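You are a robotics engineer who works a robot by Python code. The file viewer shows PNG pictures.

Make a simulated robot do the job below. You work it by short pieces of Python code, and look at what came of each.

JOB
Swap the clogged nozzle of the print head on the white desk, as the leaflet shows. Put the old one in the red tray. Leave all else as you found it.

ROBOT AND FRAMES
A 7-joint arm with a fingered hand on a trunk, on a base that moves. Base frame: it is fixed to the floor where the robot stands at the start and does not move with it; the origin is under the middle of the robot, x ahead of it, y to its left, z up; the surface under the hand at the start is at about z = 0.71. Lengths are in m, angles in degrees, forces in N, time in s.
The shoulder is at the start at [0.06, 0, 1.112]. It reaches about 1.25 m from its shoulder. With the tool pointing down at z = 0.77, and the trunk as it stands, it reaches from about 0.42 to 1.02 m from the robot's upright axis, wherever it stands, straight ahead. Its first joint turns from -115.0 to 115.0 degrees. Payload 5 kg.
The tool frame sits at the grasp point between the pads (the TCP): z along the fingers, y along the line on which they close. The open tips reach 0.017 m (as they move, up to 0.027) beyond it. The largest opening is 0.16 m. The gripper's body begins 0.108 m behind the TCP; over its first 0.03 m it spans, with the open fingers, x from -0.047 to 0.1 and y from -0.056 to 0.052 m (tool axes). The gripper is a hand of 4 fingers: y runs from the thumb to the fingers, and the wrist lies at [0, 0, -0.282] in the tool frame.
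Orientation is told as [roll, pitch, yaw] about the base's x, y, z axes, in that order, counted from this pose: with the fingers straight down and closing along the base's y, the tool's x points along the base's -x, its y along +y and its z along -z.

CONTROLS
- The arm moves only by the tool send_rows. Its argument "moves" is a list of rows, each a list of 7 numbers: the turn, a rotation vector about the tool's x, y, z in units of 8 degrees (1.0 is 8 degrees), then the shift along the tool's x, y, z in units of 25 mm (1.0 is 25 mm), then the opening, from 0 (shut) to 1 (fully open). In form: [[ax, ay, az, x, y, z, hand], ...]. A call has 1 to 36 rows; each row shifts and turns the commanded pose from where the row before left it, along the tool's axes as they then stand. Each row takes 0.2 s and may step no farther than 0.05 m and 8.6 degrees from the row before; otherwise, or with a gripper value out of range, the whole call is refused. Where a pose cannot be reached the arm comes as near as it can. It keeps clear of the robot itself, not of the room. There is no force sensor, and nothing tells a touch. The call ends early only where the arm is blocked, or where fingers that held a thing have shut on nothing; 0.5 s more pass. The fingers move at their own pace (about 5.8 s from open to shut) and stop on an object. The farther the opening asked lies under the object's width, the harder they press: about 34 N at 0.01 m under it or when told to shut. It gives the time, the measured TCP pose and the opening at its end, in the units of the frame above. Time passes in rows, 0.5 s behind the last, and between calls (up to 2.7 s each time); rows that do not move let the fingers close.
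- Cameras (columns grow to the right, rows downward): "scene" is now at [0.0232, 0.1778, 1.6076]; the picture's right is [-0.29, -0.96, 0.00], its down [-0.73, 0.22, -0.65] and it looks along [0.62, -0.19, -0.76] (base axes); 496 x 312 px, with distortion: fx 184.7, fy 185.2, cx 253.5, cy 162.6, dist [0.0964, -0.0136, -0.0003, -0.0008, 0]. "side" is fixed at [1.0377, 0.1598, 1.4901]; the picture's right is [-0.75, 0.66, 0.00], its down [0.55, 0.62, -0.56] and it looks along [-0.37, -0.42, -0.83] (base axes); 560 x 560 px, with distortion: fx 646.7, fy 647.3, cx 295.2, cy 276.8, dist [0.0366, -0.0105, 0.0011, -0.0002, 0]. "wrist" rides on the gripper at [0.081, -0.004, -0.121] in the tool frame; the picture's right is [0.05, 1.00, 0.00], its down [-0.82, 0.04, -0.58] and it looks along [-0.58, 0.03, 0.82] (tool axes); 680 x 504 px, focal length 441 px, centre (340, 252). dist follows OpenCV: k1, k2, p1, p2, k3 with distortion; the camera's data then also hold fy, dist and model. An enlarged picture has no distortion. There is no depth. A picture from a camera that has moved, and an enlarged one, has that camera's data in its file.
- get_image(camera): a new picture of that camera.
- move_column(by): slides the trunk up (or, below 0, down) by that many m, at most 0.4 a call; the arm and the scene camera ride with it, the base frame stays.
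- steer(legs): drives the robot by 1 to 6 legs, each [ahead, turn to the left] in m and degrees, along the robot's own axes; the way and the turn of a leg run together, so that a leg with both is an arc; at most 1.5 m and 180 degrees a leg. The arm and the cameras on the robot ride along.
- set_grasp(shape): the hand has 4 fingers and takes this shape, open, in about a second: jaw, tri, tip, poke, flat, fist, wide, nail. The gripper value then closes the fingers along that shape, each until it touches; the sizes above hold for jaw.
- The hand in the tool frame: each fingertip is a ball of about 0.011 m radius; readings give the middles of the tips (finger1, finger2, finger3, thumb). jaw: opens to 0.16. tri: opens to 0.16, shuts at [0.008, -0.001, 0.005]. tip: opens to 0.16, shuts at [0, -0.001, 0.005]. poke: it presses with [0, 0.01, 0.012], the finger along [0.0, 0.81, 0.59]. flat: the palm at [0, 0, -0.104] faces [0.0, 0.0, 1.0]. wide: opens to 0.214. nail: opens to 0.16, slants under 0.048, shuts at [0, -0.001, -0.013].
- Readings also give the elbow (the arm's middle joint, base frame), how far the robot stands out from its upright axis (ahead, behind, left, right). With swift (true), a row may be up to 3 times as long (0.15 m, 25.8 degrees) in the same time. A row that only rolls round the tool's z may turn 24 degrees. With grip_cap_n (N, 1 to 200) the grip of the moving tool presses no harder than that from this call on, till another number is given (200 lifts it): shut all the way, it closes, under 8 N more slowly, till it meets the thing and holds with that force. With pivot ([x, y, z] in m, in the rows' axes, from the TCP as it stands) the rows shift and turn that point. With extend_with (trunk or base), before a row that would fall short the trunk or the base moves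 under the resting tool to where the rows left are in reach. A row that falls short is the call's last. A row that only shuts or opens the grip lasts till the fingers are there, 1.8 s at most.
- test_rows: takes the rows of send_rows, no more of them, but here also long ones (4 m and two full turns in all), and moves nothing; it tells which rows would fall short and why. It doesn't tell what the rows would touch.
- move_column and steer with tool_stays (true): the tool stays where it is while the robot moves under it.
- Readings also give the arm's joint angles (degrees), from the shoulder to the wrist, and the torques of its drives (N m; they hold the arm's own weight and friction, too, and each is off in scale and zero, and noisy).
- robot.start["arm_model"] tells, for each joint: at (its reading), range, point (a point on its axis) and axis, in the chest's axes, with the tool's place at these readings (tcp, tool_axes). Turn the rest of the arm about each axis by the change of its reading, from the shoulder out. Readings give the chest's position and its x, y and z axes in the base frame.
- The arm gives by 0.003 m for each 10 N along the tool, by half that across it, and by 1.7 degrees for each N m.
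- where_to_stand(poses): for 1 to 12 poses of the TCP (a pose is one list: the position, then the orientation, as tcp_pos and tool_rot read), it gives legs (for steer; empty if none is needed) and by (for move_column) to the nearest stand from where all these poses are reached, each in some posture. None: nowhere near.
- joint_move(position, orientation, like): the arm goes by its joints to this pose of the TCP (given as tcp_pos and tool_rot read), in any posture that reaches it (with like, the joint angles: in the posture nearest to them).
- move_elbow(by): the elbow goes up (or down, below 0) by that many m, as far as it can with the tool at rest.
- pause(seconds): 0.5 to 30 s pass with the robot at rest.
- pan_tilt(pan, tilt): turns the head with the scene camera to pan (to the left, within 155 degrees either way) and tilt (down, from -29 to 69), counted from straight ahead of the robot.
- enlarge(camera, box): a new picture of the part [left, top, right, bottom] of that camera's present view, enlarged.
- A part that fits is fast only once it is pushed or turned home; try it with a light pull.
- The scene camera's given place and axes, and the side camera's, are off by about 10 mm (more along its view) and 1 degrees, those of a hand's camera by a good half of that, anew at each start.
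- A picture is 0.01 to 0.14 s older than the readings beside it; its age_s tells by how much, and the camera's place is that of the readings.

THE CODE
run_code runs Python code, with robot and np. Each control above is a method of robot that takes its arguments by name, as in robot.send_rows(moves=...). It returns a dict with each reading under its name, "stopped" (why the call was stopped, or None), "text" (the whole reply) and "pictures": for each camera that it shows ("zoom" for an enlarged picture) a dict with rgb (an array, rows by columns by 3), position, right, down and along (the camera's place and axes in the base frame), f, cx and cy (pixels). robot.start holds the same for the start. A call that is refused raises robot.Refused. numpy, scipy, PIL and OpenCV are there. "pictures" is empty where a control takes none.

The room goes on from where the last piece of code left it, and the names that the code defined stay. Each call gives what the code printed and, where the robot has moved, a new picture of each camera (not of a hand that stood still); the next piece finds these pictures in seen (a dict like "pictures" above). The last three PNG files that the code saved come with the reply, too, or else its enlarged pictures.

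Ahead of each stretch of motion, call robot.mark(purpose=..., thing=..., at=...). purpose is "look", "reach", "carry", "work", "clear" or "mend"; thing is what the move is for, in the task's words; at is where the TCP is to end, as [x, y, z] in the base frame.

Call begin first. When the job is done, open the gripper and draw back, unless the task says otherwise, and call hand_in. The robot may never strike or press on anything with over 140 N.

Request:
begin()

```text
The code runs in /workdir/runs/start0.
time_s: 0.0
tcp_pos: [0.6373, -0.0354, 0.9872]
tool_rot: [-0.1, -0.1, 0.0]
width: 0.1598
shape: jaw
fingertips: [[0.0299, 0.09, 0.0075], [-0.0004, 0.0909, 0.0067], [-0.0298, 0.09, 0.007], [0.0002, -0.0916, 0.0036]]
joint angles: [24.4, 22.8, 25.3, 113.5, -13.2, 46.5, -81.7]
joint torques: [-1.49, -31.12, 4.14, -13.79, 0.48, -0.11, -0.07]
elbow: [0.2761, -0.0765, 1.557]
trunk travel left (down, up): [-0.467, 0.523]
robot x, y, heading: [-0.0017, -0.0004, -0.2]
stands out: [0.697, 0.31, 0.35, 0.35]
chest position: [0.0004, -0.0003, 1.1115]
chest axes: [[1.0, 0.0, -0.0001], [0.0, 1.0, 0.0], [0.0001, 0.0, 1.0]]
head pan, tilt: [-17.1, 49.8]
at 0 s; pictures: scene, wrist, side
```

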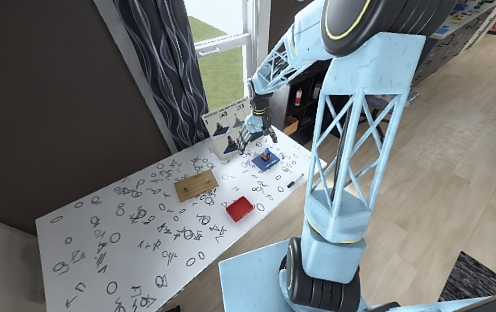

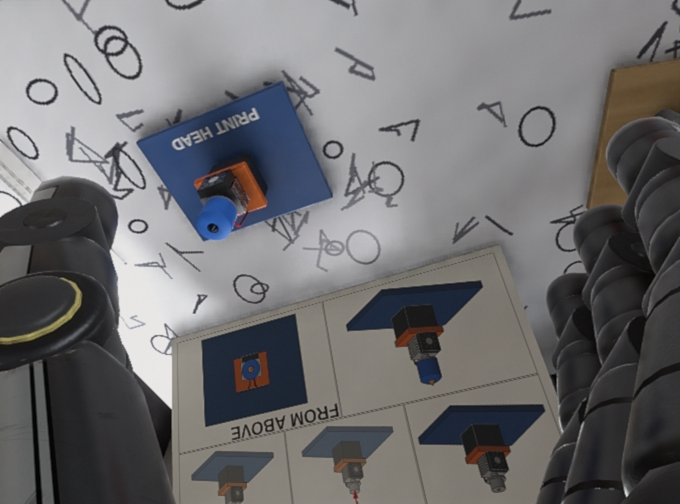

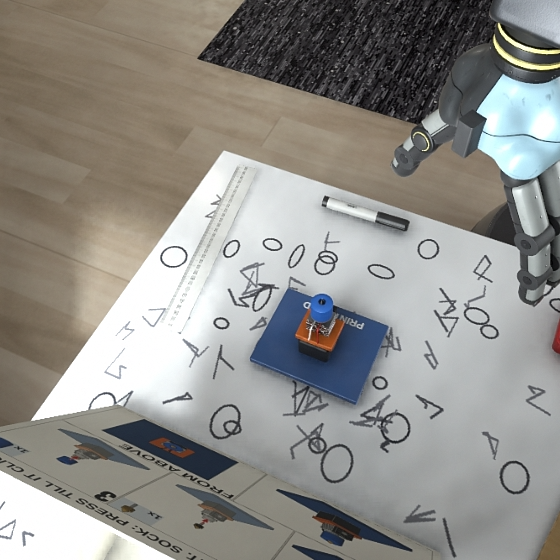

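```python
from PIL import Image
import json
def sv(p,name):
    Image.fromarray(np.asarray(p['rgb']).astype(np.uint8)).save(name)
print({k:(v if k not in('pictures','text') else None) for k,v in robot.start.items()})
r=robot.enlarge(camera='scene',box=[195,90,270,165]); p=r['pictures']['zoom']; sv(p,'a.png'); print({k:v for k,v in p.items() if k!='rgb'},p['rgb'].shape)
r=robot.enlarge(camera='scene',box=[165,155,235,215]); p=r['pictures']['zoom']; sv(p,'b.png')
r=robot.enlarge(camera='scene',box=[235,130,305,190]); p=r['pictures']['zoom']; sv(p,'c.png')
```

```text
{'stopped': None, 'text': None, 'time_s': 0.0, 'tcp_pos': [0.6373, -0.0354, 0.9872], 'tool_rot': [-0.1, -0.1, 0.0], 'width': 0.1598, 'shape': 'jaw', 'fingertips': [[0.0299, 0.09, 0.0075], [-0.0004, 0.0909, 0.0067], [-0.0298, 0.09, 0.007], [0.0002, -0.0916, 0.0036]], 'joint angles': [24.4, 22.8, 25.3, 113.5, -13.2, 46.5, -81.7], 'joint torques': [-1.49, -31.12, 4.14, -13.79, 0.48, -0.11, -0.07], 'elbow': [0.2761, -0.0765, 1.557], 'trunk travel left (down, up)': [-0.467, 0.523], 'robot x, y, heading': [-0.0017, -0.0004, -0.2], 'stands out': [0.697, 0.31, 0.35, 0.35], 'chest position': [0.0004, -0.0003, 1.1115], 'chest axes': [[1.0, 0.0, -0.0001], [0.0, 1.0, 0.0], [0.0001, 0.0, 1.0]], 'head pan, tilt': [-17.1, 49.8], 'pictures': None, 'arm_model': {'at': [24.44, 22.81, 25.32, 113.48, -13.15, 46.46, -81.74], 'range': [[-112.0, 112.0], [-18.0, 155.0], [-147.0, 147.0], [2.0, 147.0], [-164.0, 164.0], [-115.0, 115.0], [-172.0, 172.0]], 'point': [[0.0599, 0.0, -0.0999], [0.0599, 0.0, 0.0001], [0.1127, -0.024, 0.1381], [0.2765, -0.0782, 0.4451], [0.4123, -0.0683, 0.3741], [0.6372, -0.0354, 0.1583], [0.6372, -0.0354, 0.0883]], 'axis': [[0.0001, 0.0, -1.0], [0.4137, 0.9104, 0.0001], [0.3528, -0.1604, 0.9218], [0.015, 0.986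, 0.1658], [0.7175, 0.1049, -0.6886], [-0.1438, 0.9896, 0.0008], [0.0002, 0.0009, -1.0]], 'slides': [False, False, False, False, False, False, False], 'tcp': [0.6372, -0.0352, -0.1234], 'tool_axes': [[-1.0, -0.0002, -0.0002], [-0.0002, 1.0, 0.0009], [0.0002, 0.0009, -1.0]]}}
{'position': array([0.0232, 0.1778, 1.6076]), 'right': array([-0.2934, -0.956 ,  0.    ]), 'down': array([-0.7298,  0.2239, -0.646 ]), 'along': array([ 0.6175, -0.1896, -0.7634]), 'f': 780.5, 'cx': 335.4, 'cy': 301.2, 'age_s': 0.11} (312, 496, 3)
at 0 s; pictures: a.png, b.png, c.png
```

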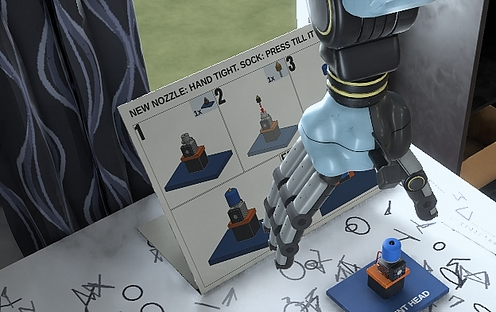

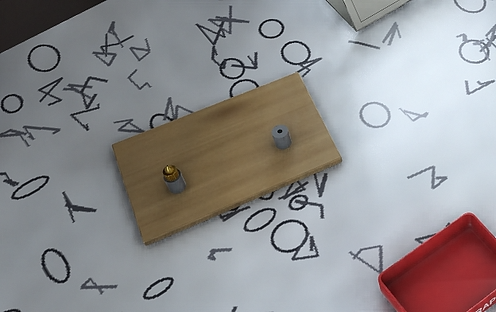

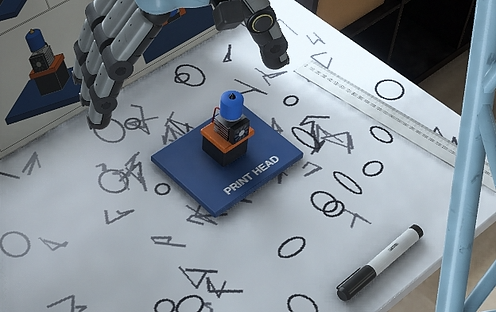

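```python
def zoom(cam,box,name=None,scale=1):
    r=robot.enlarge(camera=cam,box=box); p=r['pictures']['zoom']
    if name:
        im=Image.fromarray(np.asarray(p['rgb']).astype(np.uint8))
        if scale!=1: im=im.resize((int(im.width*scale),int(im.height*scale)),Image.LANCZOS)
        im.save(name)
    return p
zoom('scene',[200,100,245,130],'a.png',2)
zoom('wrist',[160,250,580,504],'b.png',1.5)
zoom('side',[0,380,300,560],'c.png',1.5)
```

```text
at 0 s; pictures: a.png, b.png, c.png
```

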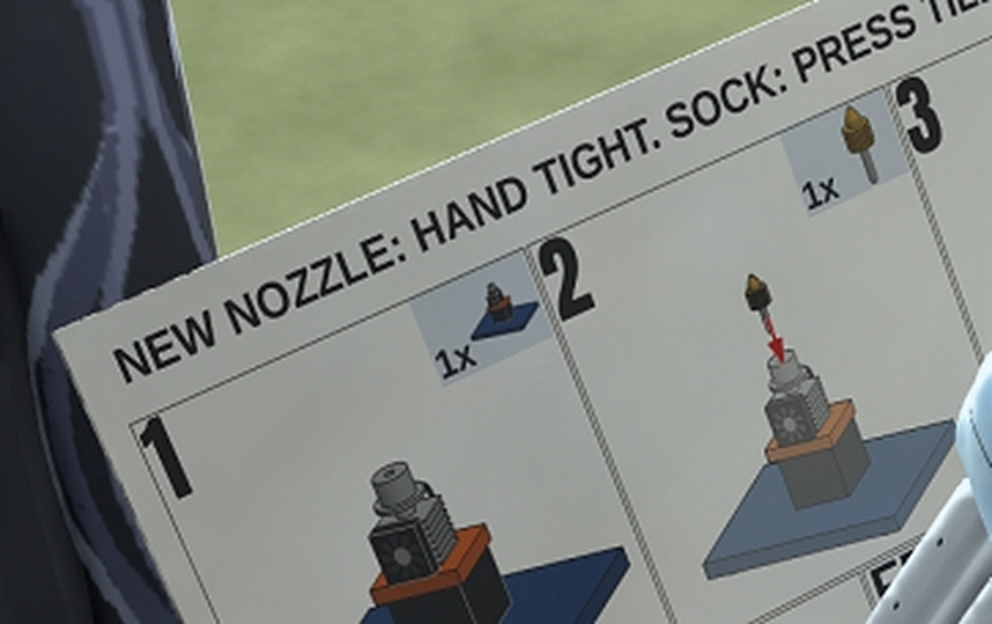

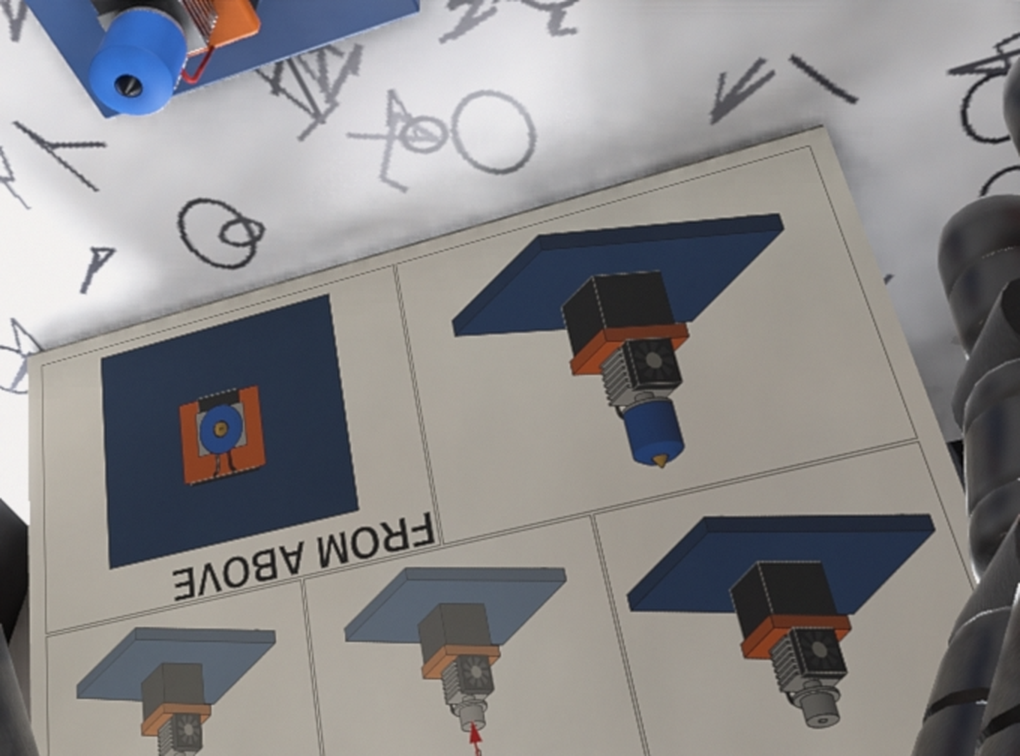

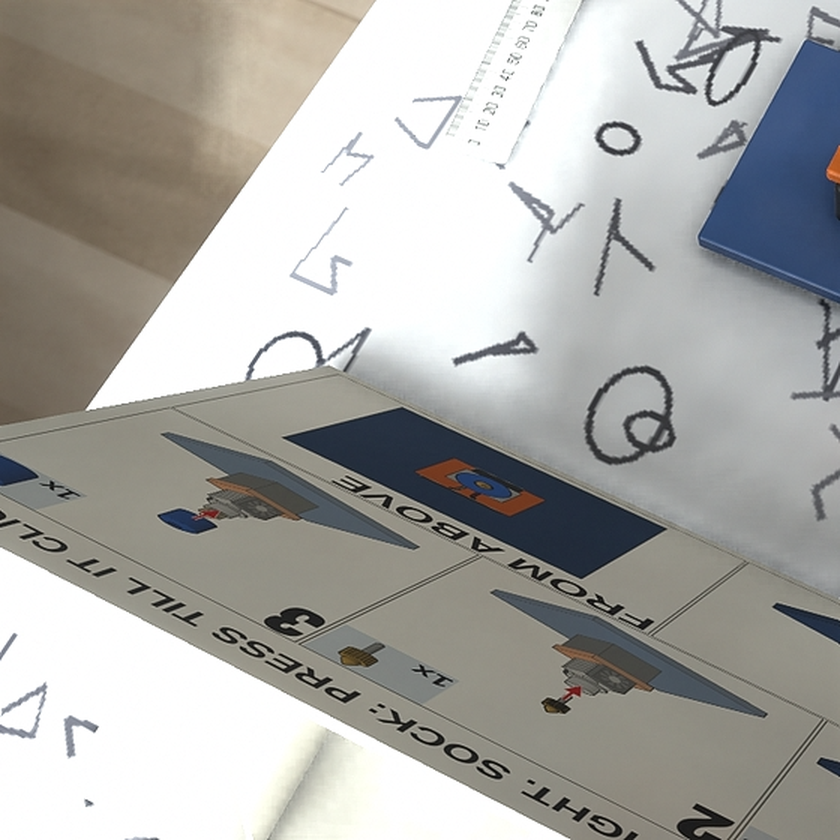

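```python
zs=zoom('side',[275,275,368,368],'a.png',1.5)
zw=zoom('wrist',[170,150,290,240],'b.png',1.5)
zb=zoom('scene',[172,168,222,202],'c.png',2)
for p in (zs,zw,zb): print({k:v for k,v in p.items() if k!='rgb'},p['rgb'].shape)
```

```text
{'position': array([1.0377, 0.1598, 1.4901]), 'right': array([-0.7496,  0.6619,  0.    ]), 'down': array([ 0.5505,  0.6234, -0.5552]), 'along': array([-0.3675, -0.4162, -0.8317]), 'f': 3896.3, 'cx': 121.5, 'cy': 11.3, 'age_s': 0.109} (560, 560, 3)
{'position': array([ 0.557 , -0.0399,  1.1101]), 'right': array([-5.230e-02,  9.987e-01, -9.000e-04]), 'down': array([0.8153, 0.0432, 0.5775]), 'along': array([ 0.5768,  0.0295, -0.8164]), 'f': 2470.0, 'cx': 956.0, 'cy': 571.2, 'age_s': 0.108} (504, 680, 3)
{'position': array([0.0232, 0.1778, 1.6076]), 'right': array([-0.2934, -0.956 ,  0.    ]), 'down': array([-0.7298,  0.2239, -0.646 ]), 'along': array([ 0.6175, -0.1896, -0.7634]), 'f': 1707.3, 'cx': 762.2, 'cy': -49.1, 'age_s': 0.11} (312, 496, 3)
at 0 s; pictures: a.png, b.png, c.png
```

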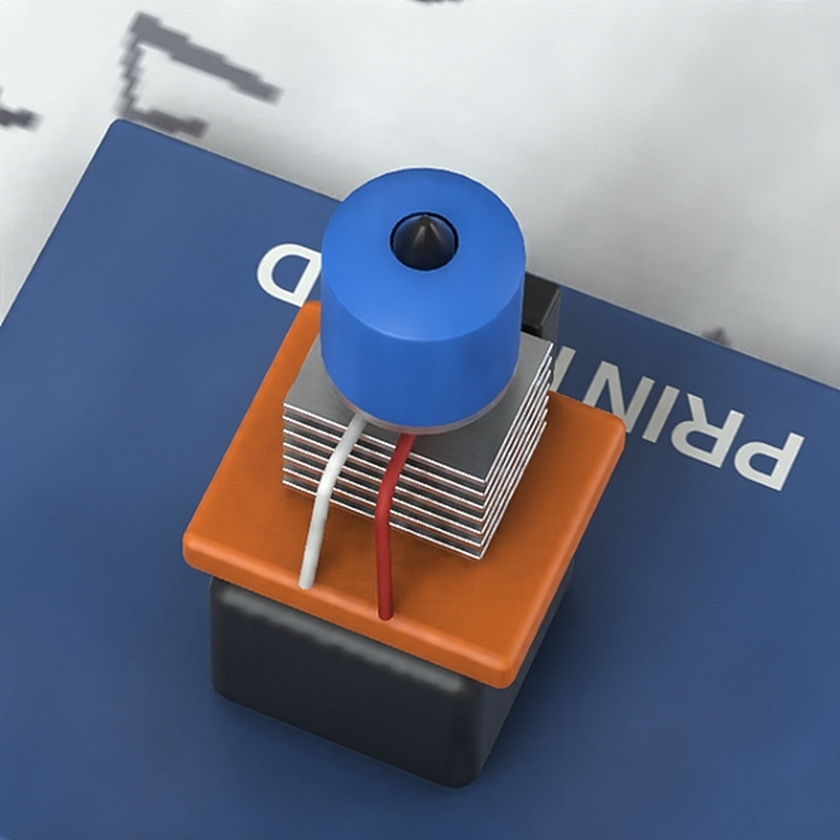

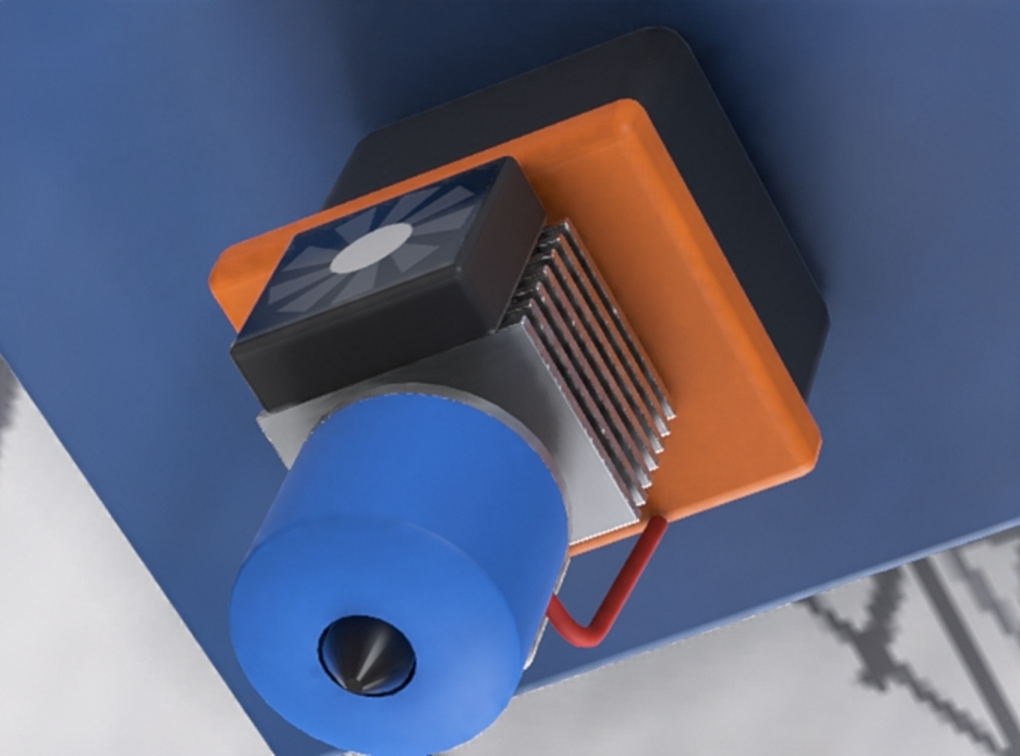

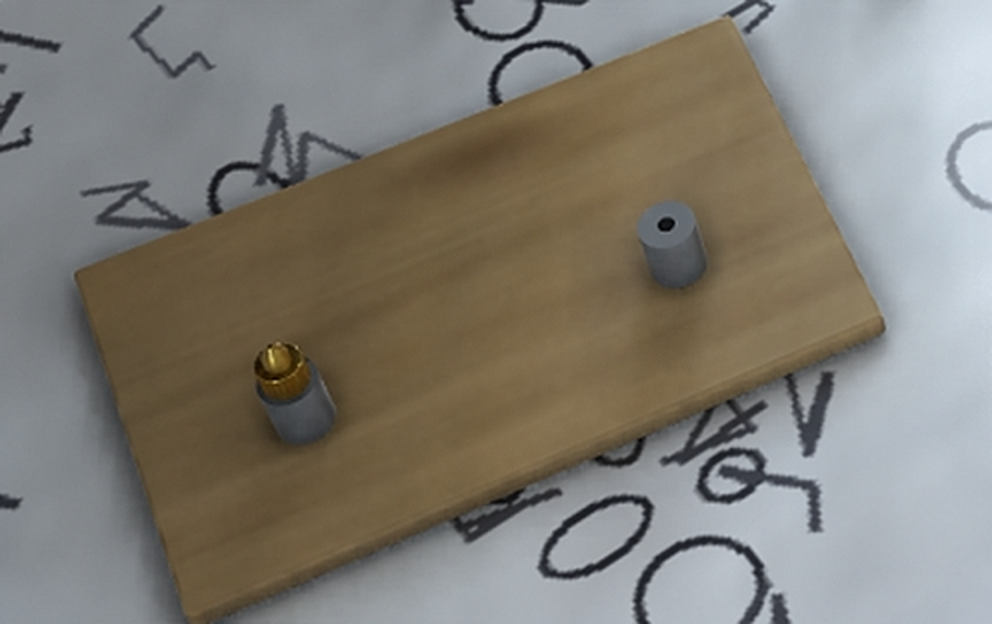

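```python
import cv2
from scipy.spatial.transform import Rotation as Rot
from scipy.optimize import least_squares
def camR(p):
    M=np.array([p['right'],p['down'],p['along']],float).T
    U,_,Vt=np.linalg.svd(M); return U@Vt
def ray(p,u,v):
    if 'dist' in p and p.get('dist') is not None:
        K=np.array([[p['f'],0,p['cx']],[0,p.get('fy',p['f']),p['cy']],[0,0,1.]])
        q=cv2.undistortPoints(np.array([[[u,v]]],float),K,np.array(p['dist'],float))[0,0]
        d=np.array([q[0],q[1],1])
    else:
        d=np.array([(u-p['cx'])/p['f'],(v-p['cy'])/p['f'],1])
    d=camR(p)@d
    return np.array(p['position'],float),d/np.linalg.norm(d)
def tri(rs):
    A=np.zeros((3,3));b=np.zeros(3)
    for o,d in rs:
        M=np.eye(3)-np.outer(d,d);A+=M;b+=M@o
    X=np.linalg.solve(A,b)
    return X,[float(np.linalg.norm(np.cross(X-o,d))) for o,d in rs]
def onz(p,u,v,z):
    o,d=ray(p,u,v); return o+d*(z-o[2])/d[2]
def proj(p,X):
    q=camR(p).T@(np.array(X)-p['position']); return np.array([p['cx']+p['f']*q[0]/q[2],p['cy']+p['f']*q[1]/q[2]])
np.set_printoptions(precision=4,suppress=True,linewidth=160)
zc=zoom('scene',[245,143,290,173],'a.png',2)
print({k:v for k,v in zc.items() if k!='rgb'})
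print(tri([ray(zs,427/1.5,215/1.5),ray(zw,358/1.5,688/1.5)]))
print(tri([ray(zs,506/1.5,668/1.5),ray(zw,815/1.5,470/1.5)]))
for k in ('scene','side','wrist'):
    print(k,{a:b for a,b in robot.start['pictures'][k].items() if a!='rgb'})
zt=zoom('scene',[215,190,265,226],'b.png',2)
zh=zoom('side',[380,80,560,320],'c.png',1.5)
```

```text
{'position': array([0.0232, 0.1778, 1.6076]), 'right': array([-0.2934, -0.956 ,  0.    ]), 'down': array([-0.7298,  0.2239, -0.646 ]), 'along': array([ 0.6175, -0.1896, -0.7634]), 'f': 1925.7, 'cx': 102.7, 'cy': 203.3, 'age_s': 0.11}
(array([ 0.742 , -0.1267,  0.8288]), [0.0008126946367317194, 0.000812694636731636])
(array([ 0.7548, -0.0944,  0.7626]), [0.0017229846328442905, 0.0017229846328443573])
scene {'position': array([0.0232, 0.1778, 1.6076]), 'right': array([-0.2934, -0.956 ,  0.    ]), 'down': array([-0.7298,  0.2239, -0.646 ]), 'along': array([ 0.6175, -0.1896, -0.7634]), 'f': 184.7, 'cx': 253.5, 'cy': 162.6, 'fy': 185.2, 'dist': array([ 0.0964, -0.0136, -0.0003, -0.0008,  0.    ]), 'model': 'radial', 'age_s': 0.11}
side {'position': array([1.0377, 0.1598, 1.4901]), 'right': array([-0.7496,  0.6619,  0.    ]), 'down': array([ 0.5505,  0.6234, -0.5552]), 'along': array([-0.3675, -0.4162, -0.8317]), 'f': 646.7, 'cx': 295.2, 'cy': 276.8, 'fy': 647.3, 'dist': array([ 0.0366, -0.0105,  0.0011, -0.0002,  0.    ]), 'model': 'radial', 'age_s': 0.109}
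wrist {'position': array([ 0.557 , -0.0399,  1.1101]), 'right': array([-0.0523,  0.9987, -0.0009]), 'down': array([0.8153, 0.0432, 0.5775]), 'along': array([ 0.5768,  0.0295, -0.8164]), 'f': 441.1, 'cx': 340.0, 'cy': 252.0, 'age_s': 0.108}
at 0 s; pictures: a.png, b.png, c.png
```

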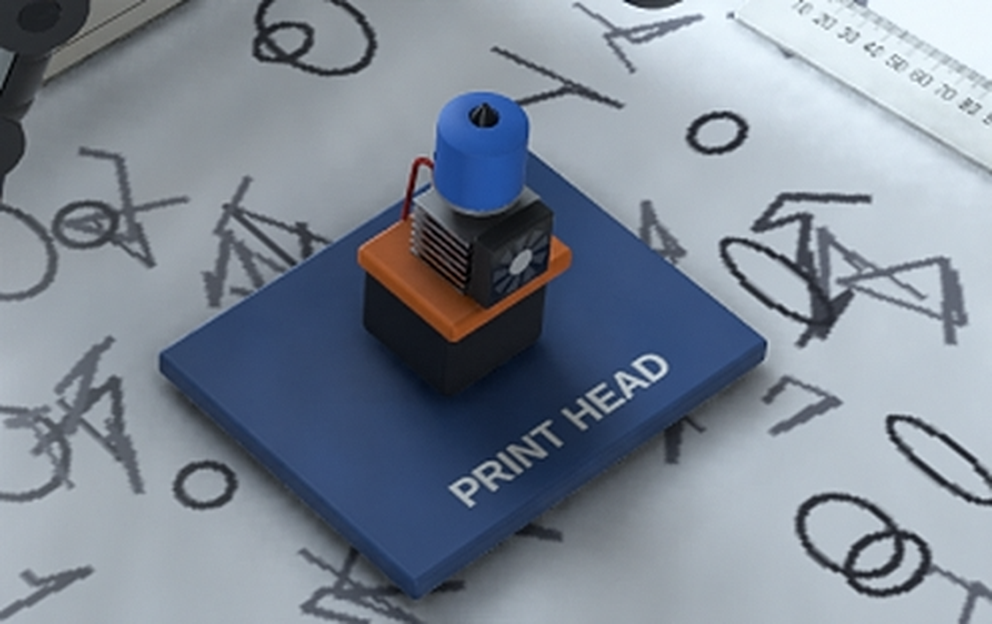

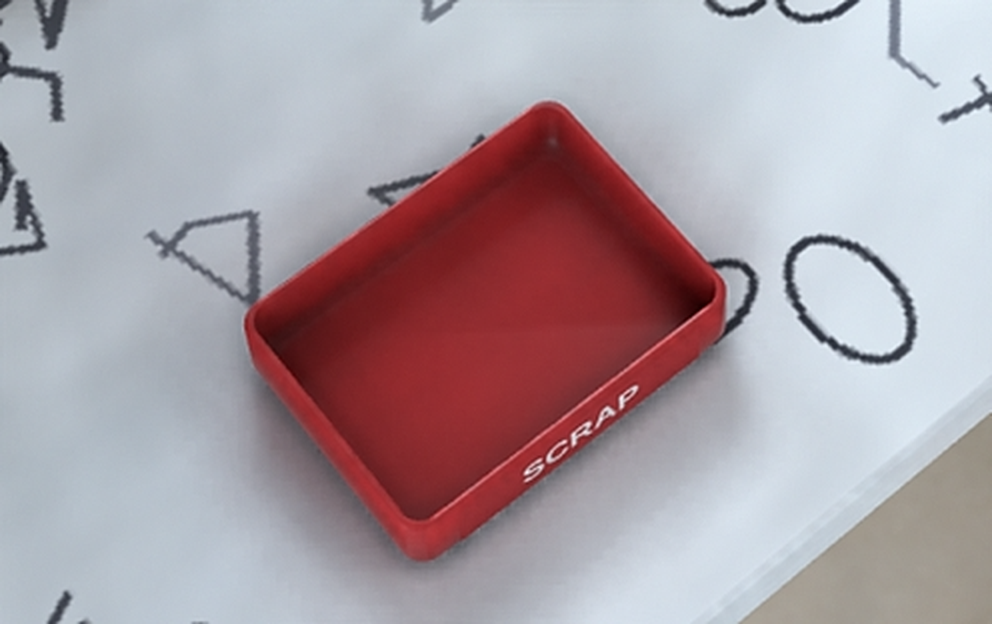

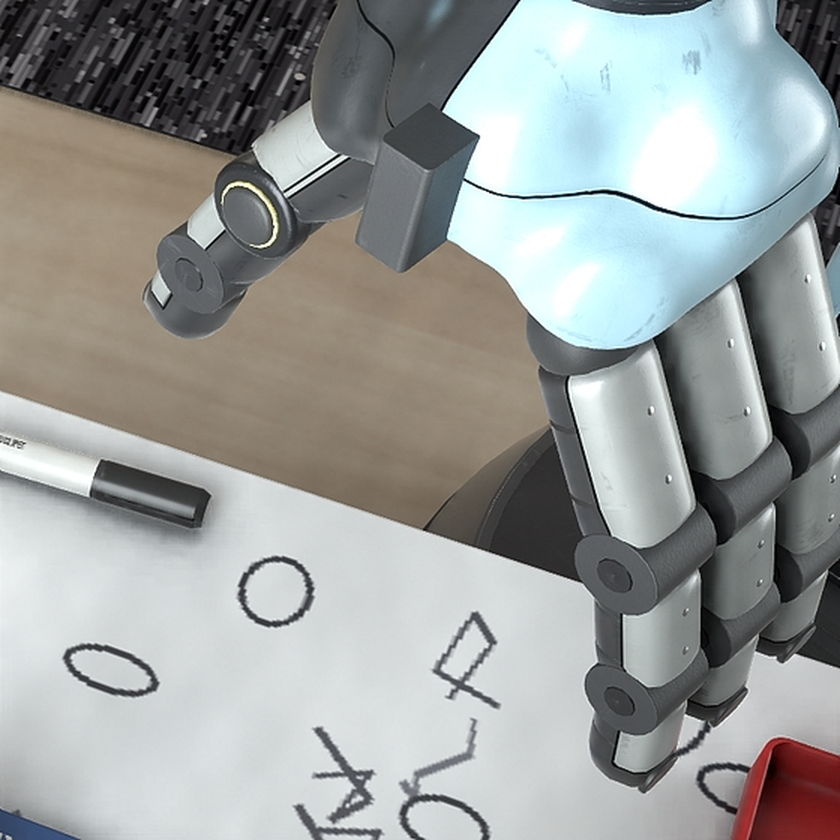

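```python
def rectify(p,z=0.71,x0=0.40,x1=1.0,y0=-0.40,y1=0.45,res=0.0005):
    xs=np.arange(x1,x0,-res); ys=np.arange(y1,y0,-res)
    R=camR(p);K=np.array([[p['f'],0,p['cx']],[0,p['f'],p['cy']],[0,0,1.]])
    # pixel (col,row)-> world
    A=np.array([[0,-res,x1],[-res,0,y1],[0,0,z]])-np.outer(p['position'],[0,0,1])
    H=K@R.T@A
    im=np.asarray(p['rgb']).astype(np.uint8)
    out=cv2.warpPerspective(im,H,(len(ys),len(xs)),flags=cv2.INTER_CUBIC|cv2.WARP_INVERSE_MAP)
    m=cv2.warpPerspective(np.full(im.shape[:2],255,np.uint8),H,(len(ys),len(xs)),flags=cv2.INTER_NEAREST|cv2.WARP_INVERSE_MAP)
    return out,m,H
def mosaic(cam,boxes,F):
    # stitches enlarged pictures into one pinhole picture with focal length F
    ps=[zoom(cam,b) for b in boxes]
    lo=np.min([[(0-p['cx'])/p['f'],(0-p['cy'])/p['f']] for p in ps],0); hi=np.max([[(p['rgb'].shape[1]-p['cx'])/p['f'],(p['rgb'].shape[0]-p['cy'])/p['f']] for p in ps],0)
    c=-lo*F; W,Hh=np.ceil((hi-lo)*F).astype(int)
    acc=np.zeros((Hh,W,3),np.float32);w=np.zeros((Hh,W),np.float32)
    for p in ps:
        s=F/p['f'];M=np.array([[s,0,c[0]-s*p['cx']],[0,s,c[1]-s*p['cy']]])
        a=cv2.warpAffine(np.asarray(p['rgb']).astype(np.float32),M,(W,Hh),flags=cv2.INTER_LINEAR,borderMode=cv2.BORDER_REPLICATE)
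        m=(cv2.warpAffine(np.ones(p['rgb'].shape[:2],np.float32),M,(W,Hh))>0.99).astype(np.float32)
        acc+=a*m[...,None];w+=m
    q={k:ps[0][k] for k in('position','right','down','along')};q.update(f=F,cx=c[0],cy=c[1],rgb=(acc/np.maximum(w,1)[...,None]).astype(np.uint8),cam=cam)
    return q
S0=mosaic('scene',[[x,y,x+82,y+52] for x in (150,228) for y in (125,172)],1100)
D0=mosaic('side',[[x,y,x+220,y+220] for x in (130,340) for y in (130,340)],1640)
W0=mosaic('wrist',[[x,y,x+350,y+259] for x in (0,330) for y in (0,245)],860)
ims=[rectify(p)[0] for p in (S0,D0,W0)]
for n,i in zip('abc',ims): Image.fromarray(i).resize((1020,720)).save(n+'.png')
```

```text
at 0 s; pictures: a.png, b.png, c.png
```

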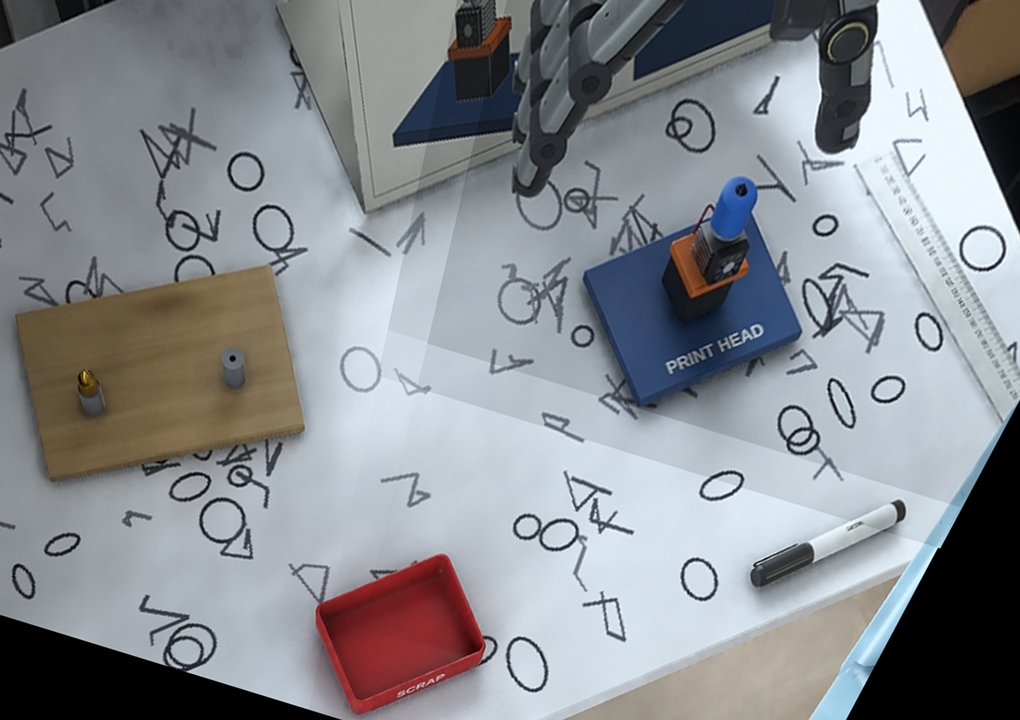

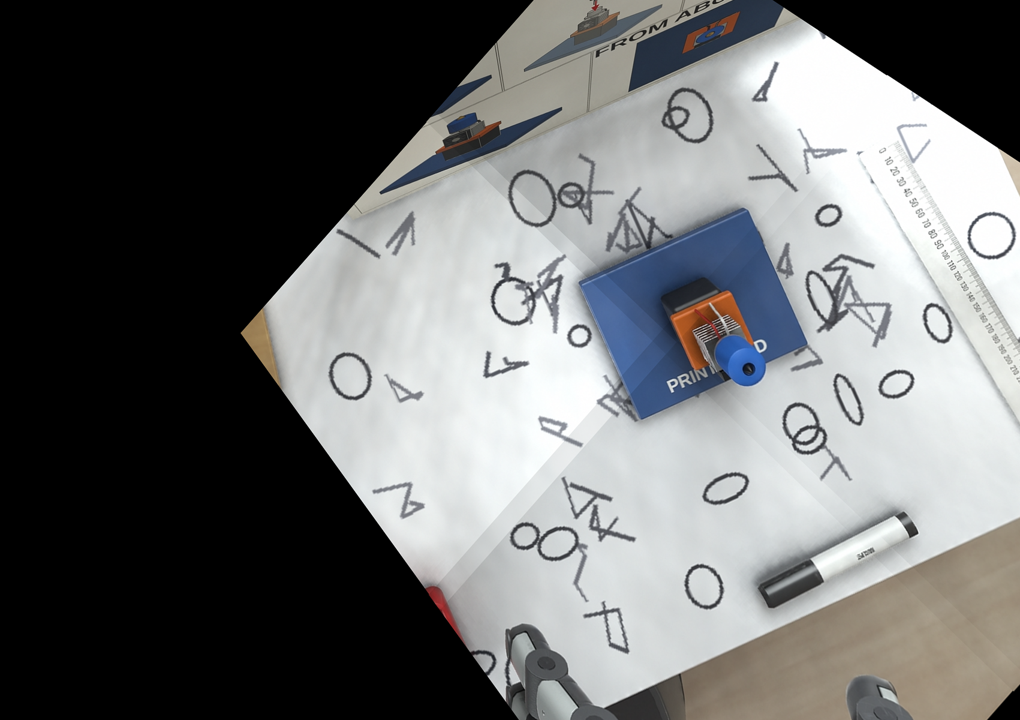

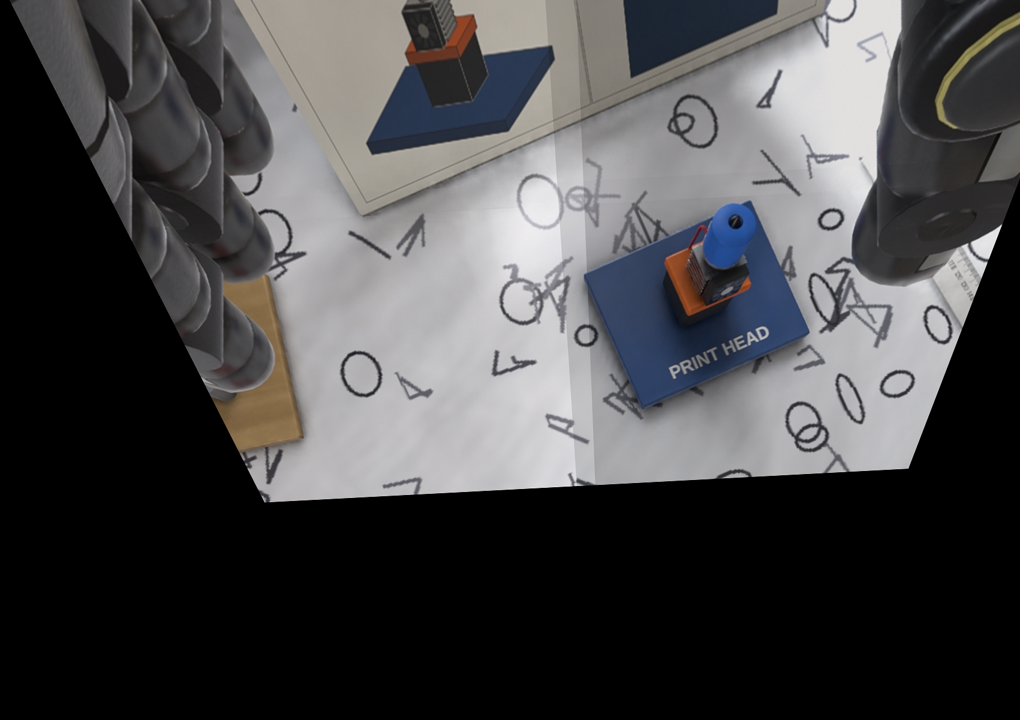

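```python
from scipy import ndimage as ndi
RES=0.0005;X1=1.0;Y1=0.45
def ink(im):
    g=cv2.cvtColor(im,cv2.COLOR_RGB2GRAY).astype(np.float32)
    g=cv2.GaussianBlur(g,(0,0),1.2)
    bg=cv2.morphologyEx(g,cv2.MORPH_CLOSE,cv2.getStructuringElement(cv2.MORPH_ELLIPSE,(25,25)))
    return (1-g/np.maximum(bg,20)).astype(np.float32)
# marks picked in the rectified scene picture (1020 px wide)
mk=[(361,369),(410,383),(370,241),(412,232),(582,336),(510,361),(562,426),(520,298),(553,285),(585,200),(690,126),(767,95),(775,176),(825,225),(929,331),(888,389),(841,402),(798,430),(828,463),(721,485),(699,578),(528,526),(560,534),(585,492),(610,520),(605,613),(527,663),(408,489),(312,580),(222,520),(190,487),(240,545),(135,519),(62,544),(165,610),(190,648),(245,171),(273,228),(182,230),(170,148),(55,211),(58,157),(868,330),(845,280),(803,362),(632,222),(208,226),(100,275),(40,290),(258,490),(820,160),(539,203)]
ref,refm,refH=rectify(S0); refI=ink(ref)
mkpx=np.round(np.array(mk)*1700/1020).astype(int)
def hom(H,q):
    q=np.atleast_2d(q);a=(H@np.c_[q,np.ones(len(q))].T).T;return a[:,:2]/a[:,2:]
S0['obs']={i:hom(refH,q)[0] for i,q in enumerate(mkpx)}
ERR={'scene':np.zeros(6),'side':np.zeros(6),'wrist':np.zeros(6)};ZD=0.71
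def cor(p,cam=None,e=None):
    cam=cam or p['cam']; e=ERR[cam] if e is None else e
    R=camR(p); q=dict(p); R2=R@Rot.from_rotvec(e[:3]).as_matrix(); pos=np.array(p['position'])+R@e[3:]
    q.update(position=pos,right=R2[:,0],down=R2[:,1],along=R2[:,2]); return q
def match(p,search=40,hw=36,thr=0.8):
    s=cor(S0); r,rm,rH=rectify(s,ZD); rI=ink(r)
    im,m,H=rectify(cor(p),ZD); I=ink(im); obs={}
    for i,u in S0['obs'].items():
        c=hom(np.linalg.inv(rH),u)[0]; ci=np.round(c).astype(int); fr=c-ci
        a=hw+search
        if ci[0]<a or ci[1]<a or ci[0]+a>=I.shape[1] or ci[1]+a>=I.shape[0]: continue
        T=rI[ci[1]-hw:ci[1]+hw+1,ci[0]-hw:ci[0]+hw+1]; W=I[ci[1]-a:ci[1]+a+1,ci[0]-a:ci[0]+a+1]
        C=cv2.matchTemplate(W,T,cv2.TM_CCOEFF_NORMED); _,mx,_,(x,y)=cv2.minMaxLoc(C)
        if mx<thr or x in(0,2*search) or y in (0,2*search): continue
        dx=0.5*(C[y,x-1]-C[y,x+1])/(C[y,x-1]-2*C[y,x]+C[y,x+1]);dy=0.5*(C[y-1,x]-C[y+1,x])/(C[y-1,x]-2*C[y,x]+C[y+1,x])
        q=ci+fr+[x+dx-search,y+dy-search]; qi=np.round(q).astype(int)
        if m[qi[1]-hw:qi[1]+hw,qi[0]-hw:qi[0]+hw].min()==0: continue
        obs[i]=hom(H,q)[0]
    p['obs']=obs; return len(obs)
def planepts(q,uv,z):
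    d=(camR(q)@np.c_[(uv[:,0]-q['cx'])/q['f'],(uv[:,1]-q['cy'])/q['f'],np.ones(len(uv))].T).T
    return q['position']+d*((z-q['position'][2])/d[:,2])[:,None]
PICS=[S0,D0,W0]
for p,c in((zs,'side'),(zw,'wrist'),(zc,'scene'),(zb,'scene'),(zt,'scene')): p['cam']=c
TIES=[[(zs,427/1.5,215/1.5),(zw,358/1.5,688/1.5),(zc,485/2,103/2)]]
def ba():
    global ZD
    def f(x):
        E={'scene':x[0:6],'side':x[6:12],'wrist':x[12:18]};z=x[18];res=[]
        P={}
        for p in PICS:
            if not p['obs']: continue
            ids=list(p['obs']);X=planepts(cor(p,e=E[p['cam']]),np.array([p['obs'][i] for i in ids]),z)
            for i,a in zip(ids,X):P.setdefault(i,[]).append(a[:2])
        for i,a in P.items():
            if len(a)>1: res+=list(((np.array(a)-np.mean(a,0))/0.0004).ravel())
        n=len(res)
        for t in TIES:
            rs=[ray(cor(p,e=E[p['cam']]),u,v) for p,u,v in t];X,_=tri(rs)
            for o,d in rs: res+=list(np.cross(X-o,d)/0.0004)
        for c,s in(('scene',1),('side',1),('wrist',0.55)):
            res+=list(E[c][:3]/np.radians(0.6*s))+list(E[c][3:]/(np.array([0.006,0.006,0.01])*s))
        res.append((z-0.71)/0.004); f.n=n
        return np.array(res)
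    s=least_squares(f,np.r_[ERR['scene'],ERR['side'],ERR['wrist'],ZD],x_scale=0.01,loss='soft_l1',f_scale=2)
    x=s.x;ERR.update(scene=x[:6],side=x[6:12],wrist=x[12:18]);ZD=x[18]
    print('rms mm',np.sqrt(np.mean(s.fun[:f.n]**2))*0.4,'ZD',ZD)
    for c in ERR: print(c,np.degrees(ERR[c][:3]),ERR[c][3:]*1000)
for it in range(2):
    print(match(D0),match(W0)); ba()
tip,e=tri([ray(cor(p),u,v) for p,u,v in TIES[0]]);print('tip',tip,e)
print('sock dia',(526-322)/1.5/zs['f']*(camR(cor(zs)).T@(tip-[0,0,.012]-cor(zs)['position']))[2])
for n,(u,v),z in(('new tip',(275,343),0.765),('post',(666,224),0.745),('postfoot',(678,265),0.72),('newfoot',(305,420),0.72)):print(n,onz(cor(zb),u/2,v/2,z))
for u,v in((548,100),(727,285),(420,525),(243,320)):print('tray',onz(cor(zt),u/2,v/2,0.74))
```

```text
32 22
rms mm 0.10218610477534953 ZD 0.7100232049305594
scene [ 0.2531  0.0525 -0.7632] [  0.3577   0.2341 -11.0381]
side [-0.0703 -0.4583  0.5358] [ 2.1005 -0.1394 16.7344]
wrist [-0.3339 -0.1352  0.0574] [-0.0097  1.685   1.9962]
31 22
rms mm 0.058342583553053586 ZD 0.7099616244108415
scene [ 0.2512  0.0037 -0.7356] [  1.3692   0.1286 -11.8846]
side [-0.0534 -0.4483  0.5431] [ 1.871   0.1122 16.7233]
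wrist [-0.3367 -0.1741  0.0701] [0.2718 1.719  1.9979]
tip [ 0.7464 -0.1285  0.829 ] [7.019139583708973e-05, 0.0003693618401887394, 0.0003090193149274183]
sock dia 0.026875565114763272
new tip [0.6486 0.3672 0.765 ]
post [0.6746 0.2532 0.745 ]
postfoot [0.6766 0.2537 0.72  ]
newfoot [0.6511 0.3699 0.72  ]
tray [0.5221 0.0797 0.74  ]
tray [0.4469 0.0445 0.74  ]
tray [0.4003 0.1481 0.74  ]
tray [0.4758 0.1838 0.74  ]
at 0 s; pictures: none, as the robot has not moved
```

```python
R0=np.diag([-1.,1,-1])
def Ryaw(y): return Rot.from_euler('z',y,degrees=True).as_matrix()@R0
def Rread(r): return Rot.from_euler('xyz',r['tool_rot'],degrees=True).as_matrix()@R0
C={'p':np.array([0.6373,-0.0354,0.9872]),'yaw':0.0,'w':0.16}
LOG=[]
def show(r):
    print({k:r[k] for k in('stopped','time_s','tcp_pos','tool_rot','width','fingertips','joint angles','joint torques')}); print('cmd',C)
def torows(pts):
    p=C['p'].copy();y=C['yaw'];rows=[]
    for q,yy,w in pts:
        d=Ryaw(y).T@(np.array(q)-p)
        rows.append([0.,0.,float(-(yy-y)/8),*map(float,d/0.025),float(np.clip(w/0.16,0,1))]);p=np.array(q,float);y=yy
    return rows
def run(pts,**kw):
    global last
    rows=torows(pts); r=robot.send_rows(moves=rows,**kw); last=r
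    C.update(p=np.array(pts[-1][0],float),yaw=float(pts[-1][1]),w=float(pts[-1][2])); LOG.append((dict(C),{k:v for k,v in r.items() if k!='pictures'})); show(r)
    if r['stopped']: print(r['text'])
    return r
def ease(n,a=0.25):
    t=(np.arange(n)+0.5)/n; v=np.minimum(1,np.minimum(t,1-t)/a); return np.cumsum(v)/v.sum()
def bez(ctrl,n,yaw=None,w=None,a=0.25,yspan=(0,1)):
    from math import comb
    P=np.array([C['p']]+[np.array(c,float) for c in ctrl]);m=len(P)-1;t=np.linspace(0,1,400)
    B=sum(comb(m,i)*(t**i*(1-t)**(m-i))[:,None]*P[i] for i in range(m+1))
    s=np.r_[0,np.cumsum(np.linalg.norm(np.diff(B,axis=0),axis=1))];s=s/s[-1] if s[-1]>0 else t
    yaw=C['yaw'] if yaw is None else yaw; w=C['w'] if w is None else w
    return [(np.array([np.interp(e,s,B[:,k]) for k in range(3)]),C['yaw']+(yaw-C['yaw'])*e,w) for e in ease(n,a)]
H=tip[:2].copy()
robot.mark(purpose='reach',thing='sock on the print head',at=[H[0],H[1],0.815])
r=robot.set_grasp(shape='tip');show(r)
pts=bez([[H[0],H[1],0.97],[H[0],H[1],0.87]],16,yaw=40,w=0.05)
print(robot.test_rows(moves=torows(pts))['text'])
r=run(pts)
```

```text
{'stopped': None, 'time_s': 0.9, 'tcp_pos': [0.6373, -0.0354, 0.9872], 'tool_rot': [0.0, -0.1, 0.0], 'width': 0.1598, 'fingertips': [[0.0304, 0.1235, -0.0136], [-0.0004, 0.0909, 0.0067], [-0.0307, 0.1243, -0.0136], [0.0002, -0.0929, 0.0038]], 'joint angles': [24.4, 22.8, 25.3, 113.5, -13.1, 46.5, -81.8], 'joint torques': [-1.58, -30.54, 3.7, -13.55, 0.5, -0.14, -0.17]}
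cmd {'p': array([ 0.6373, -0.0354,  0.9872]), 'yaw': 0.0, 'w': 0.16}
every row is in reach
fingertips at the last pose, as now bent (base frame): [[0.644, -0.053, 0.885], [0.688, -0.059, 0.864], [0.69, -0.014, 0.885], [0.806, -0.2, 0.867]]
{'stopped': None, 'time_s': 4.5, 'tcp_pos': [0.7475, -0.1293, 0.8703], 'tool_rot': [-0.1, -0.2, 39.8], 'width': 0.0499, 'fingertips': [[0.0301, 0.1255, -0.0149], [-0.0004, 0.035, 0.0071], [-0.0307, 0.1252, -0.0148], [0.0001, -0.0376, 0.0046]], 'joint angles': [30.7, 43.7, 28.3, 97.4, -27.2, 45.7, -119.6], 'joint torques': [-2.09, -41.62, 6.64, -12.51, 0.44, -0.06, -0.13]}
cmd {'p': array([ 0.7464, -0.1285,  0.87  ]), 'yaw': 40.0, 'w': 0.05}
at 5 s; pictures: scene, wrist, side
```

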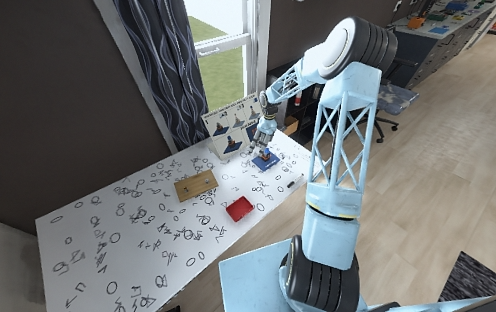

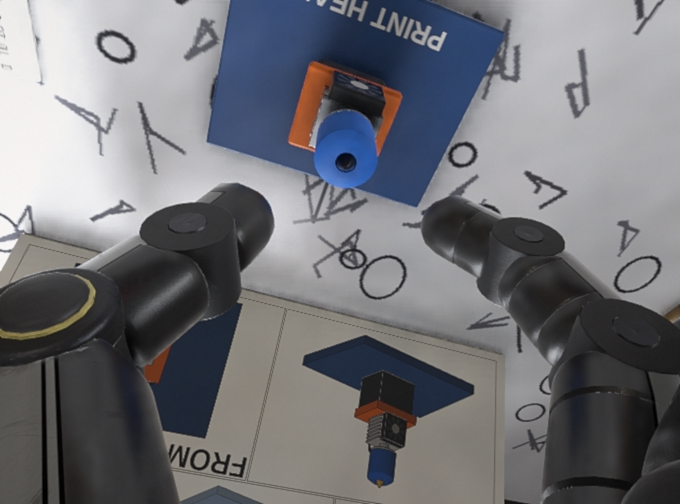

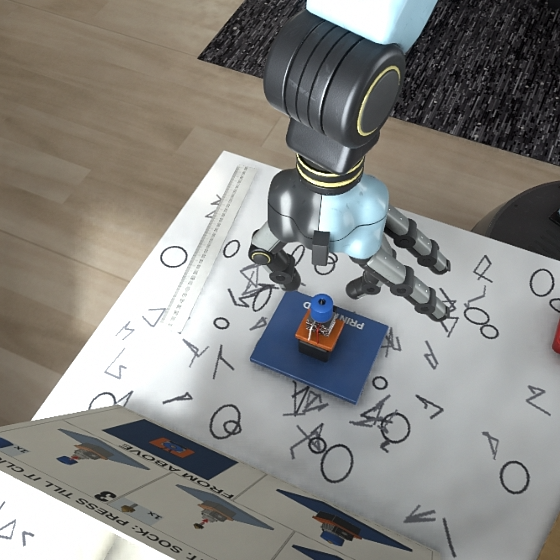

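```python
def zoom(cam,box,name=None,scale=1):
    r=robot.enlarge(camera=cam,box=[float(b) for b in box]); p=dict(r['pictures']['zoom']); p['cam']=cam
    if name:
        im=Image.fromarray(np.asarray(p['rgb']).astype(np.uint8))
        if scale!=1: im=im.resize((int(im.width*scale),int(im.height*scale)),Image.LANCZOS)
        im.save(name)
    return p
def wmos(): return mosaic('wrist',[[x,y,x+350,y+259] for x in (0,330) for y in (0,245)],860)
W1=wmos();print(match(W1));PICS.append(W1);ba()
tip,e=tri([ray(cor(p),u,v) for p,u,v in TIES[0]]);print('tip',tip,e)
print(last['text'])
print({k:v for k,v in seen['scene'].items() if k!='rgb'},{k:v for k,v in seen['wrist'].items() if k!='rgb'},{k:v for k,v in W1.items() if k not in('rgb','obs')})
zw1=zoom('wrist',[290,115,403,199],'a.png',1.5)
zs1=zoom('side',[255,220,395,360],'b.png',1.5)
zoom('scene',[200,92,262,150],'c.png',2)
print(robot.get_image(camera='wrist').keys())
```

```text
13
rms mm 0.0600361507200332 ZD 0.7085801325535493
scene [ 0.2553  0.0694 -0.67  ] [  2.8972   0.3443 -17.3351]
side [-0.0538 -0.4127  0.6192] [-1.0296 -1.97   14.1232]
wrist [-0.3421 -0.2289  0.1425] [-2.3619  1.3355  0.4211]
tip [ 0.7463 -0.1321  0.8284] [6.479099559151682e-05, 0.0003611939659726221, 0.0003056643493538027]
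time_s: 4.5
tcp_pos: [0.7475, -0.1293, 0.8703]
tool_rot: [-0.1, -0.2, 39.8]
width: 0.0499
shape: tip
fingertips: [[0.0301, 0.1255, -0.0149], [-0.0004, 0.035, 0.0071], [-0.0307, 0.1252, -0.0148], [0.0001, -0.0376, 0.0046]]
joint angles: [30.7, 43.7, 28.3, 97.4, -27.2, 45.7, -119.6]
joint torques: [-2.09, -41.62, 6.64, -12.51, 0.44, -0.06, -0.13]
elbow: [0.3935, -0.1713, 1.444]
joints allow a turn about the tool's z of: [360.0, -80.0]
trunk travel left (down, up): [-0.467, 0.523]
robot x, y, heading: [-0.0017, -0.0004, -0.2]
stands out: [0.815, 0.31, 0.35, 0.35]
chest position: [0.0004, -0.0003, 1.1115]
chest axes: [[1.0, 0.0, -0.0001], [0.0, 1.0, 0.0], [0.0001, 0.0, 1.0]]
head pan, tilt: [-17.1, 49.8]
{'position': array([0.0232, 0.1777, 1.6076]), 'right': array([-0.2934, -0.956 ,  0.    ]), 'down': array([-0.7298,  0.2239, -0.6459]), 'along': array([ 0.6175, -0.1895, -0.7634]), 'f': 184.7, 'cx': 253.5, 'cy': 162.6, 'fy': 185.2, 'dist': array([ 0.0964, -0.0136, -0.0003, -0.0008,  0.    ]), 'model': 'radial', 'age_s': 0.123} {'position': array([ 0.6888, -0.185 ,  0.9929]), 'right': array([-0.6801,  0.7332, -0.003 ]), 'down': array([0.5967, 0.5558, 0.5789]), 'along': array([ 0.426 ,  0.3919, -0.8154]), 'f': 441.1, 'cx': 340.0, 'cy': 252.0, 'age_s': 0.12} {'position': array([ 0.6888, -0.185 ,  0.9929]), 'right': array([-0.6801,  0.7332, -0.003 ]), 'down': array([0.5967, 0.5558, 0.5789]), 'along': array([ 0.426 ,  0.3919, -0.8154]), 'f': 860, 'cx': np.float64(662.9898471233516), 'cy': np.float64(491.3712218461898), 'cam': 'wrist'}
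dict_keys(['stopped', 'text', 'taken', 'pictures'])
at 5 s; pictures: a.png, b.png, c.png
```

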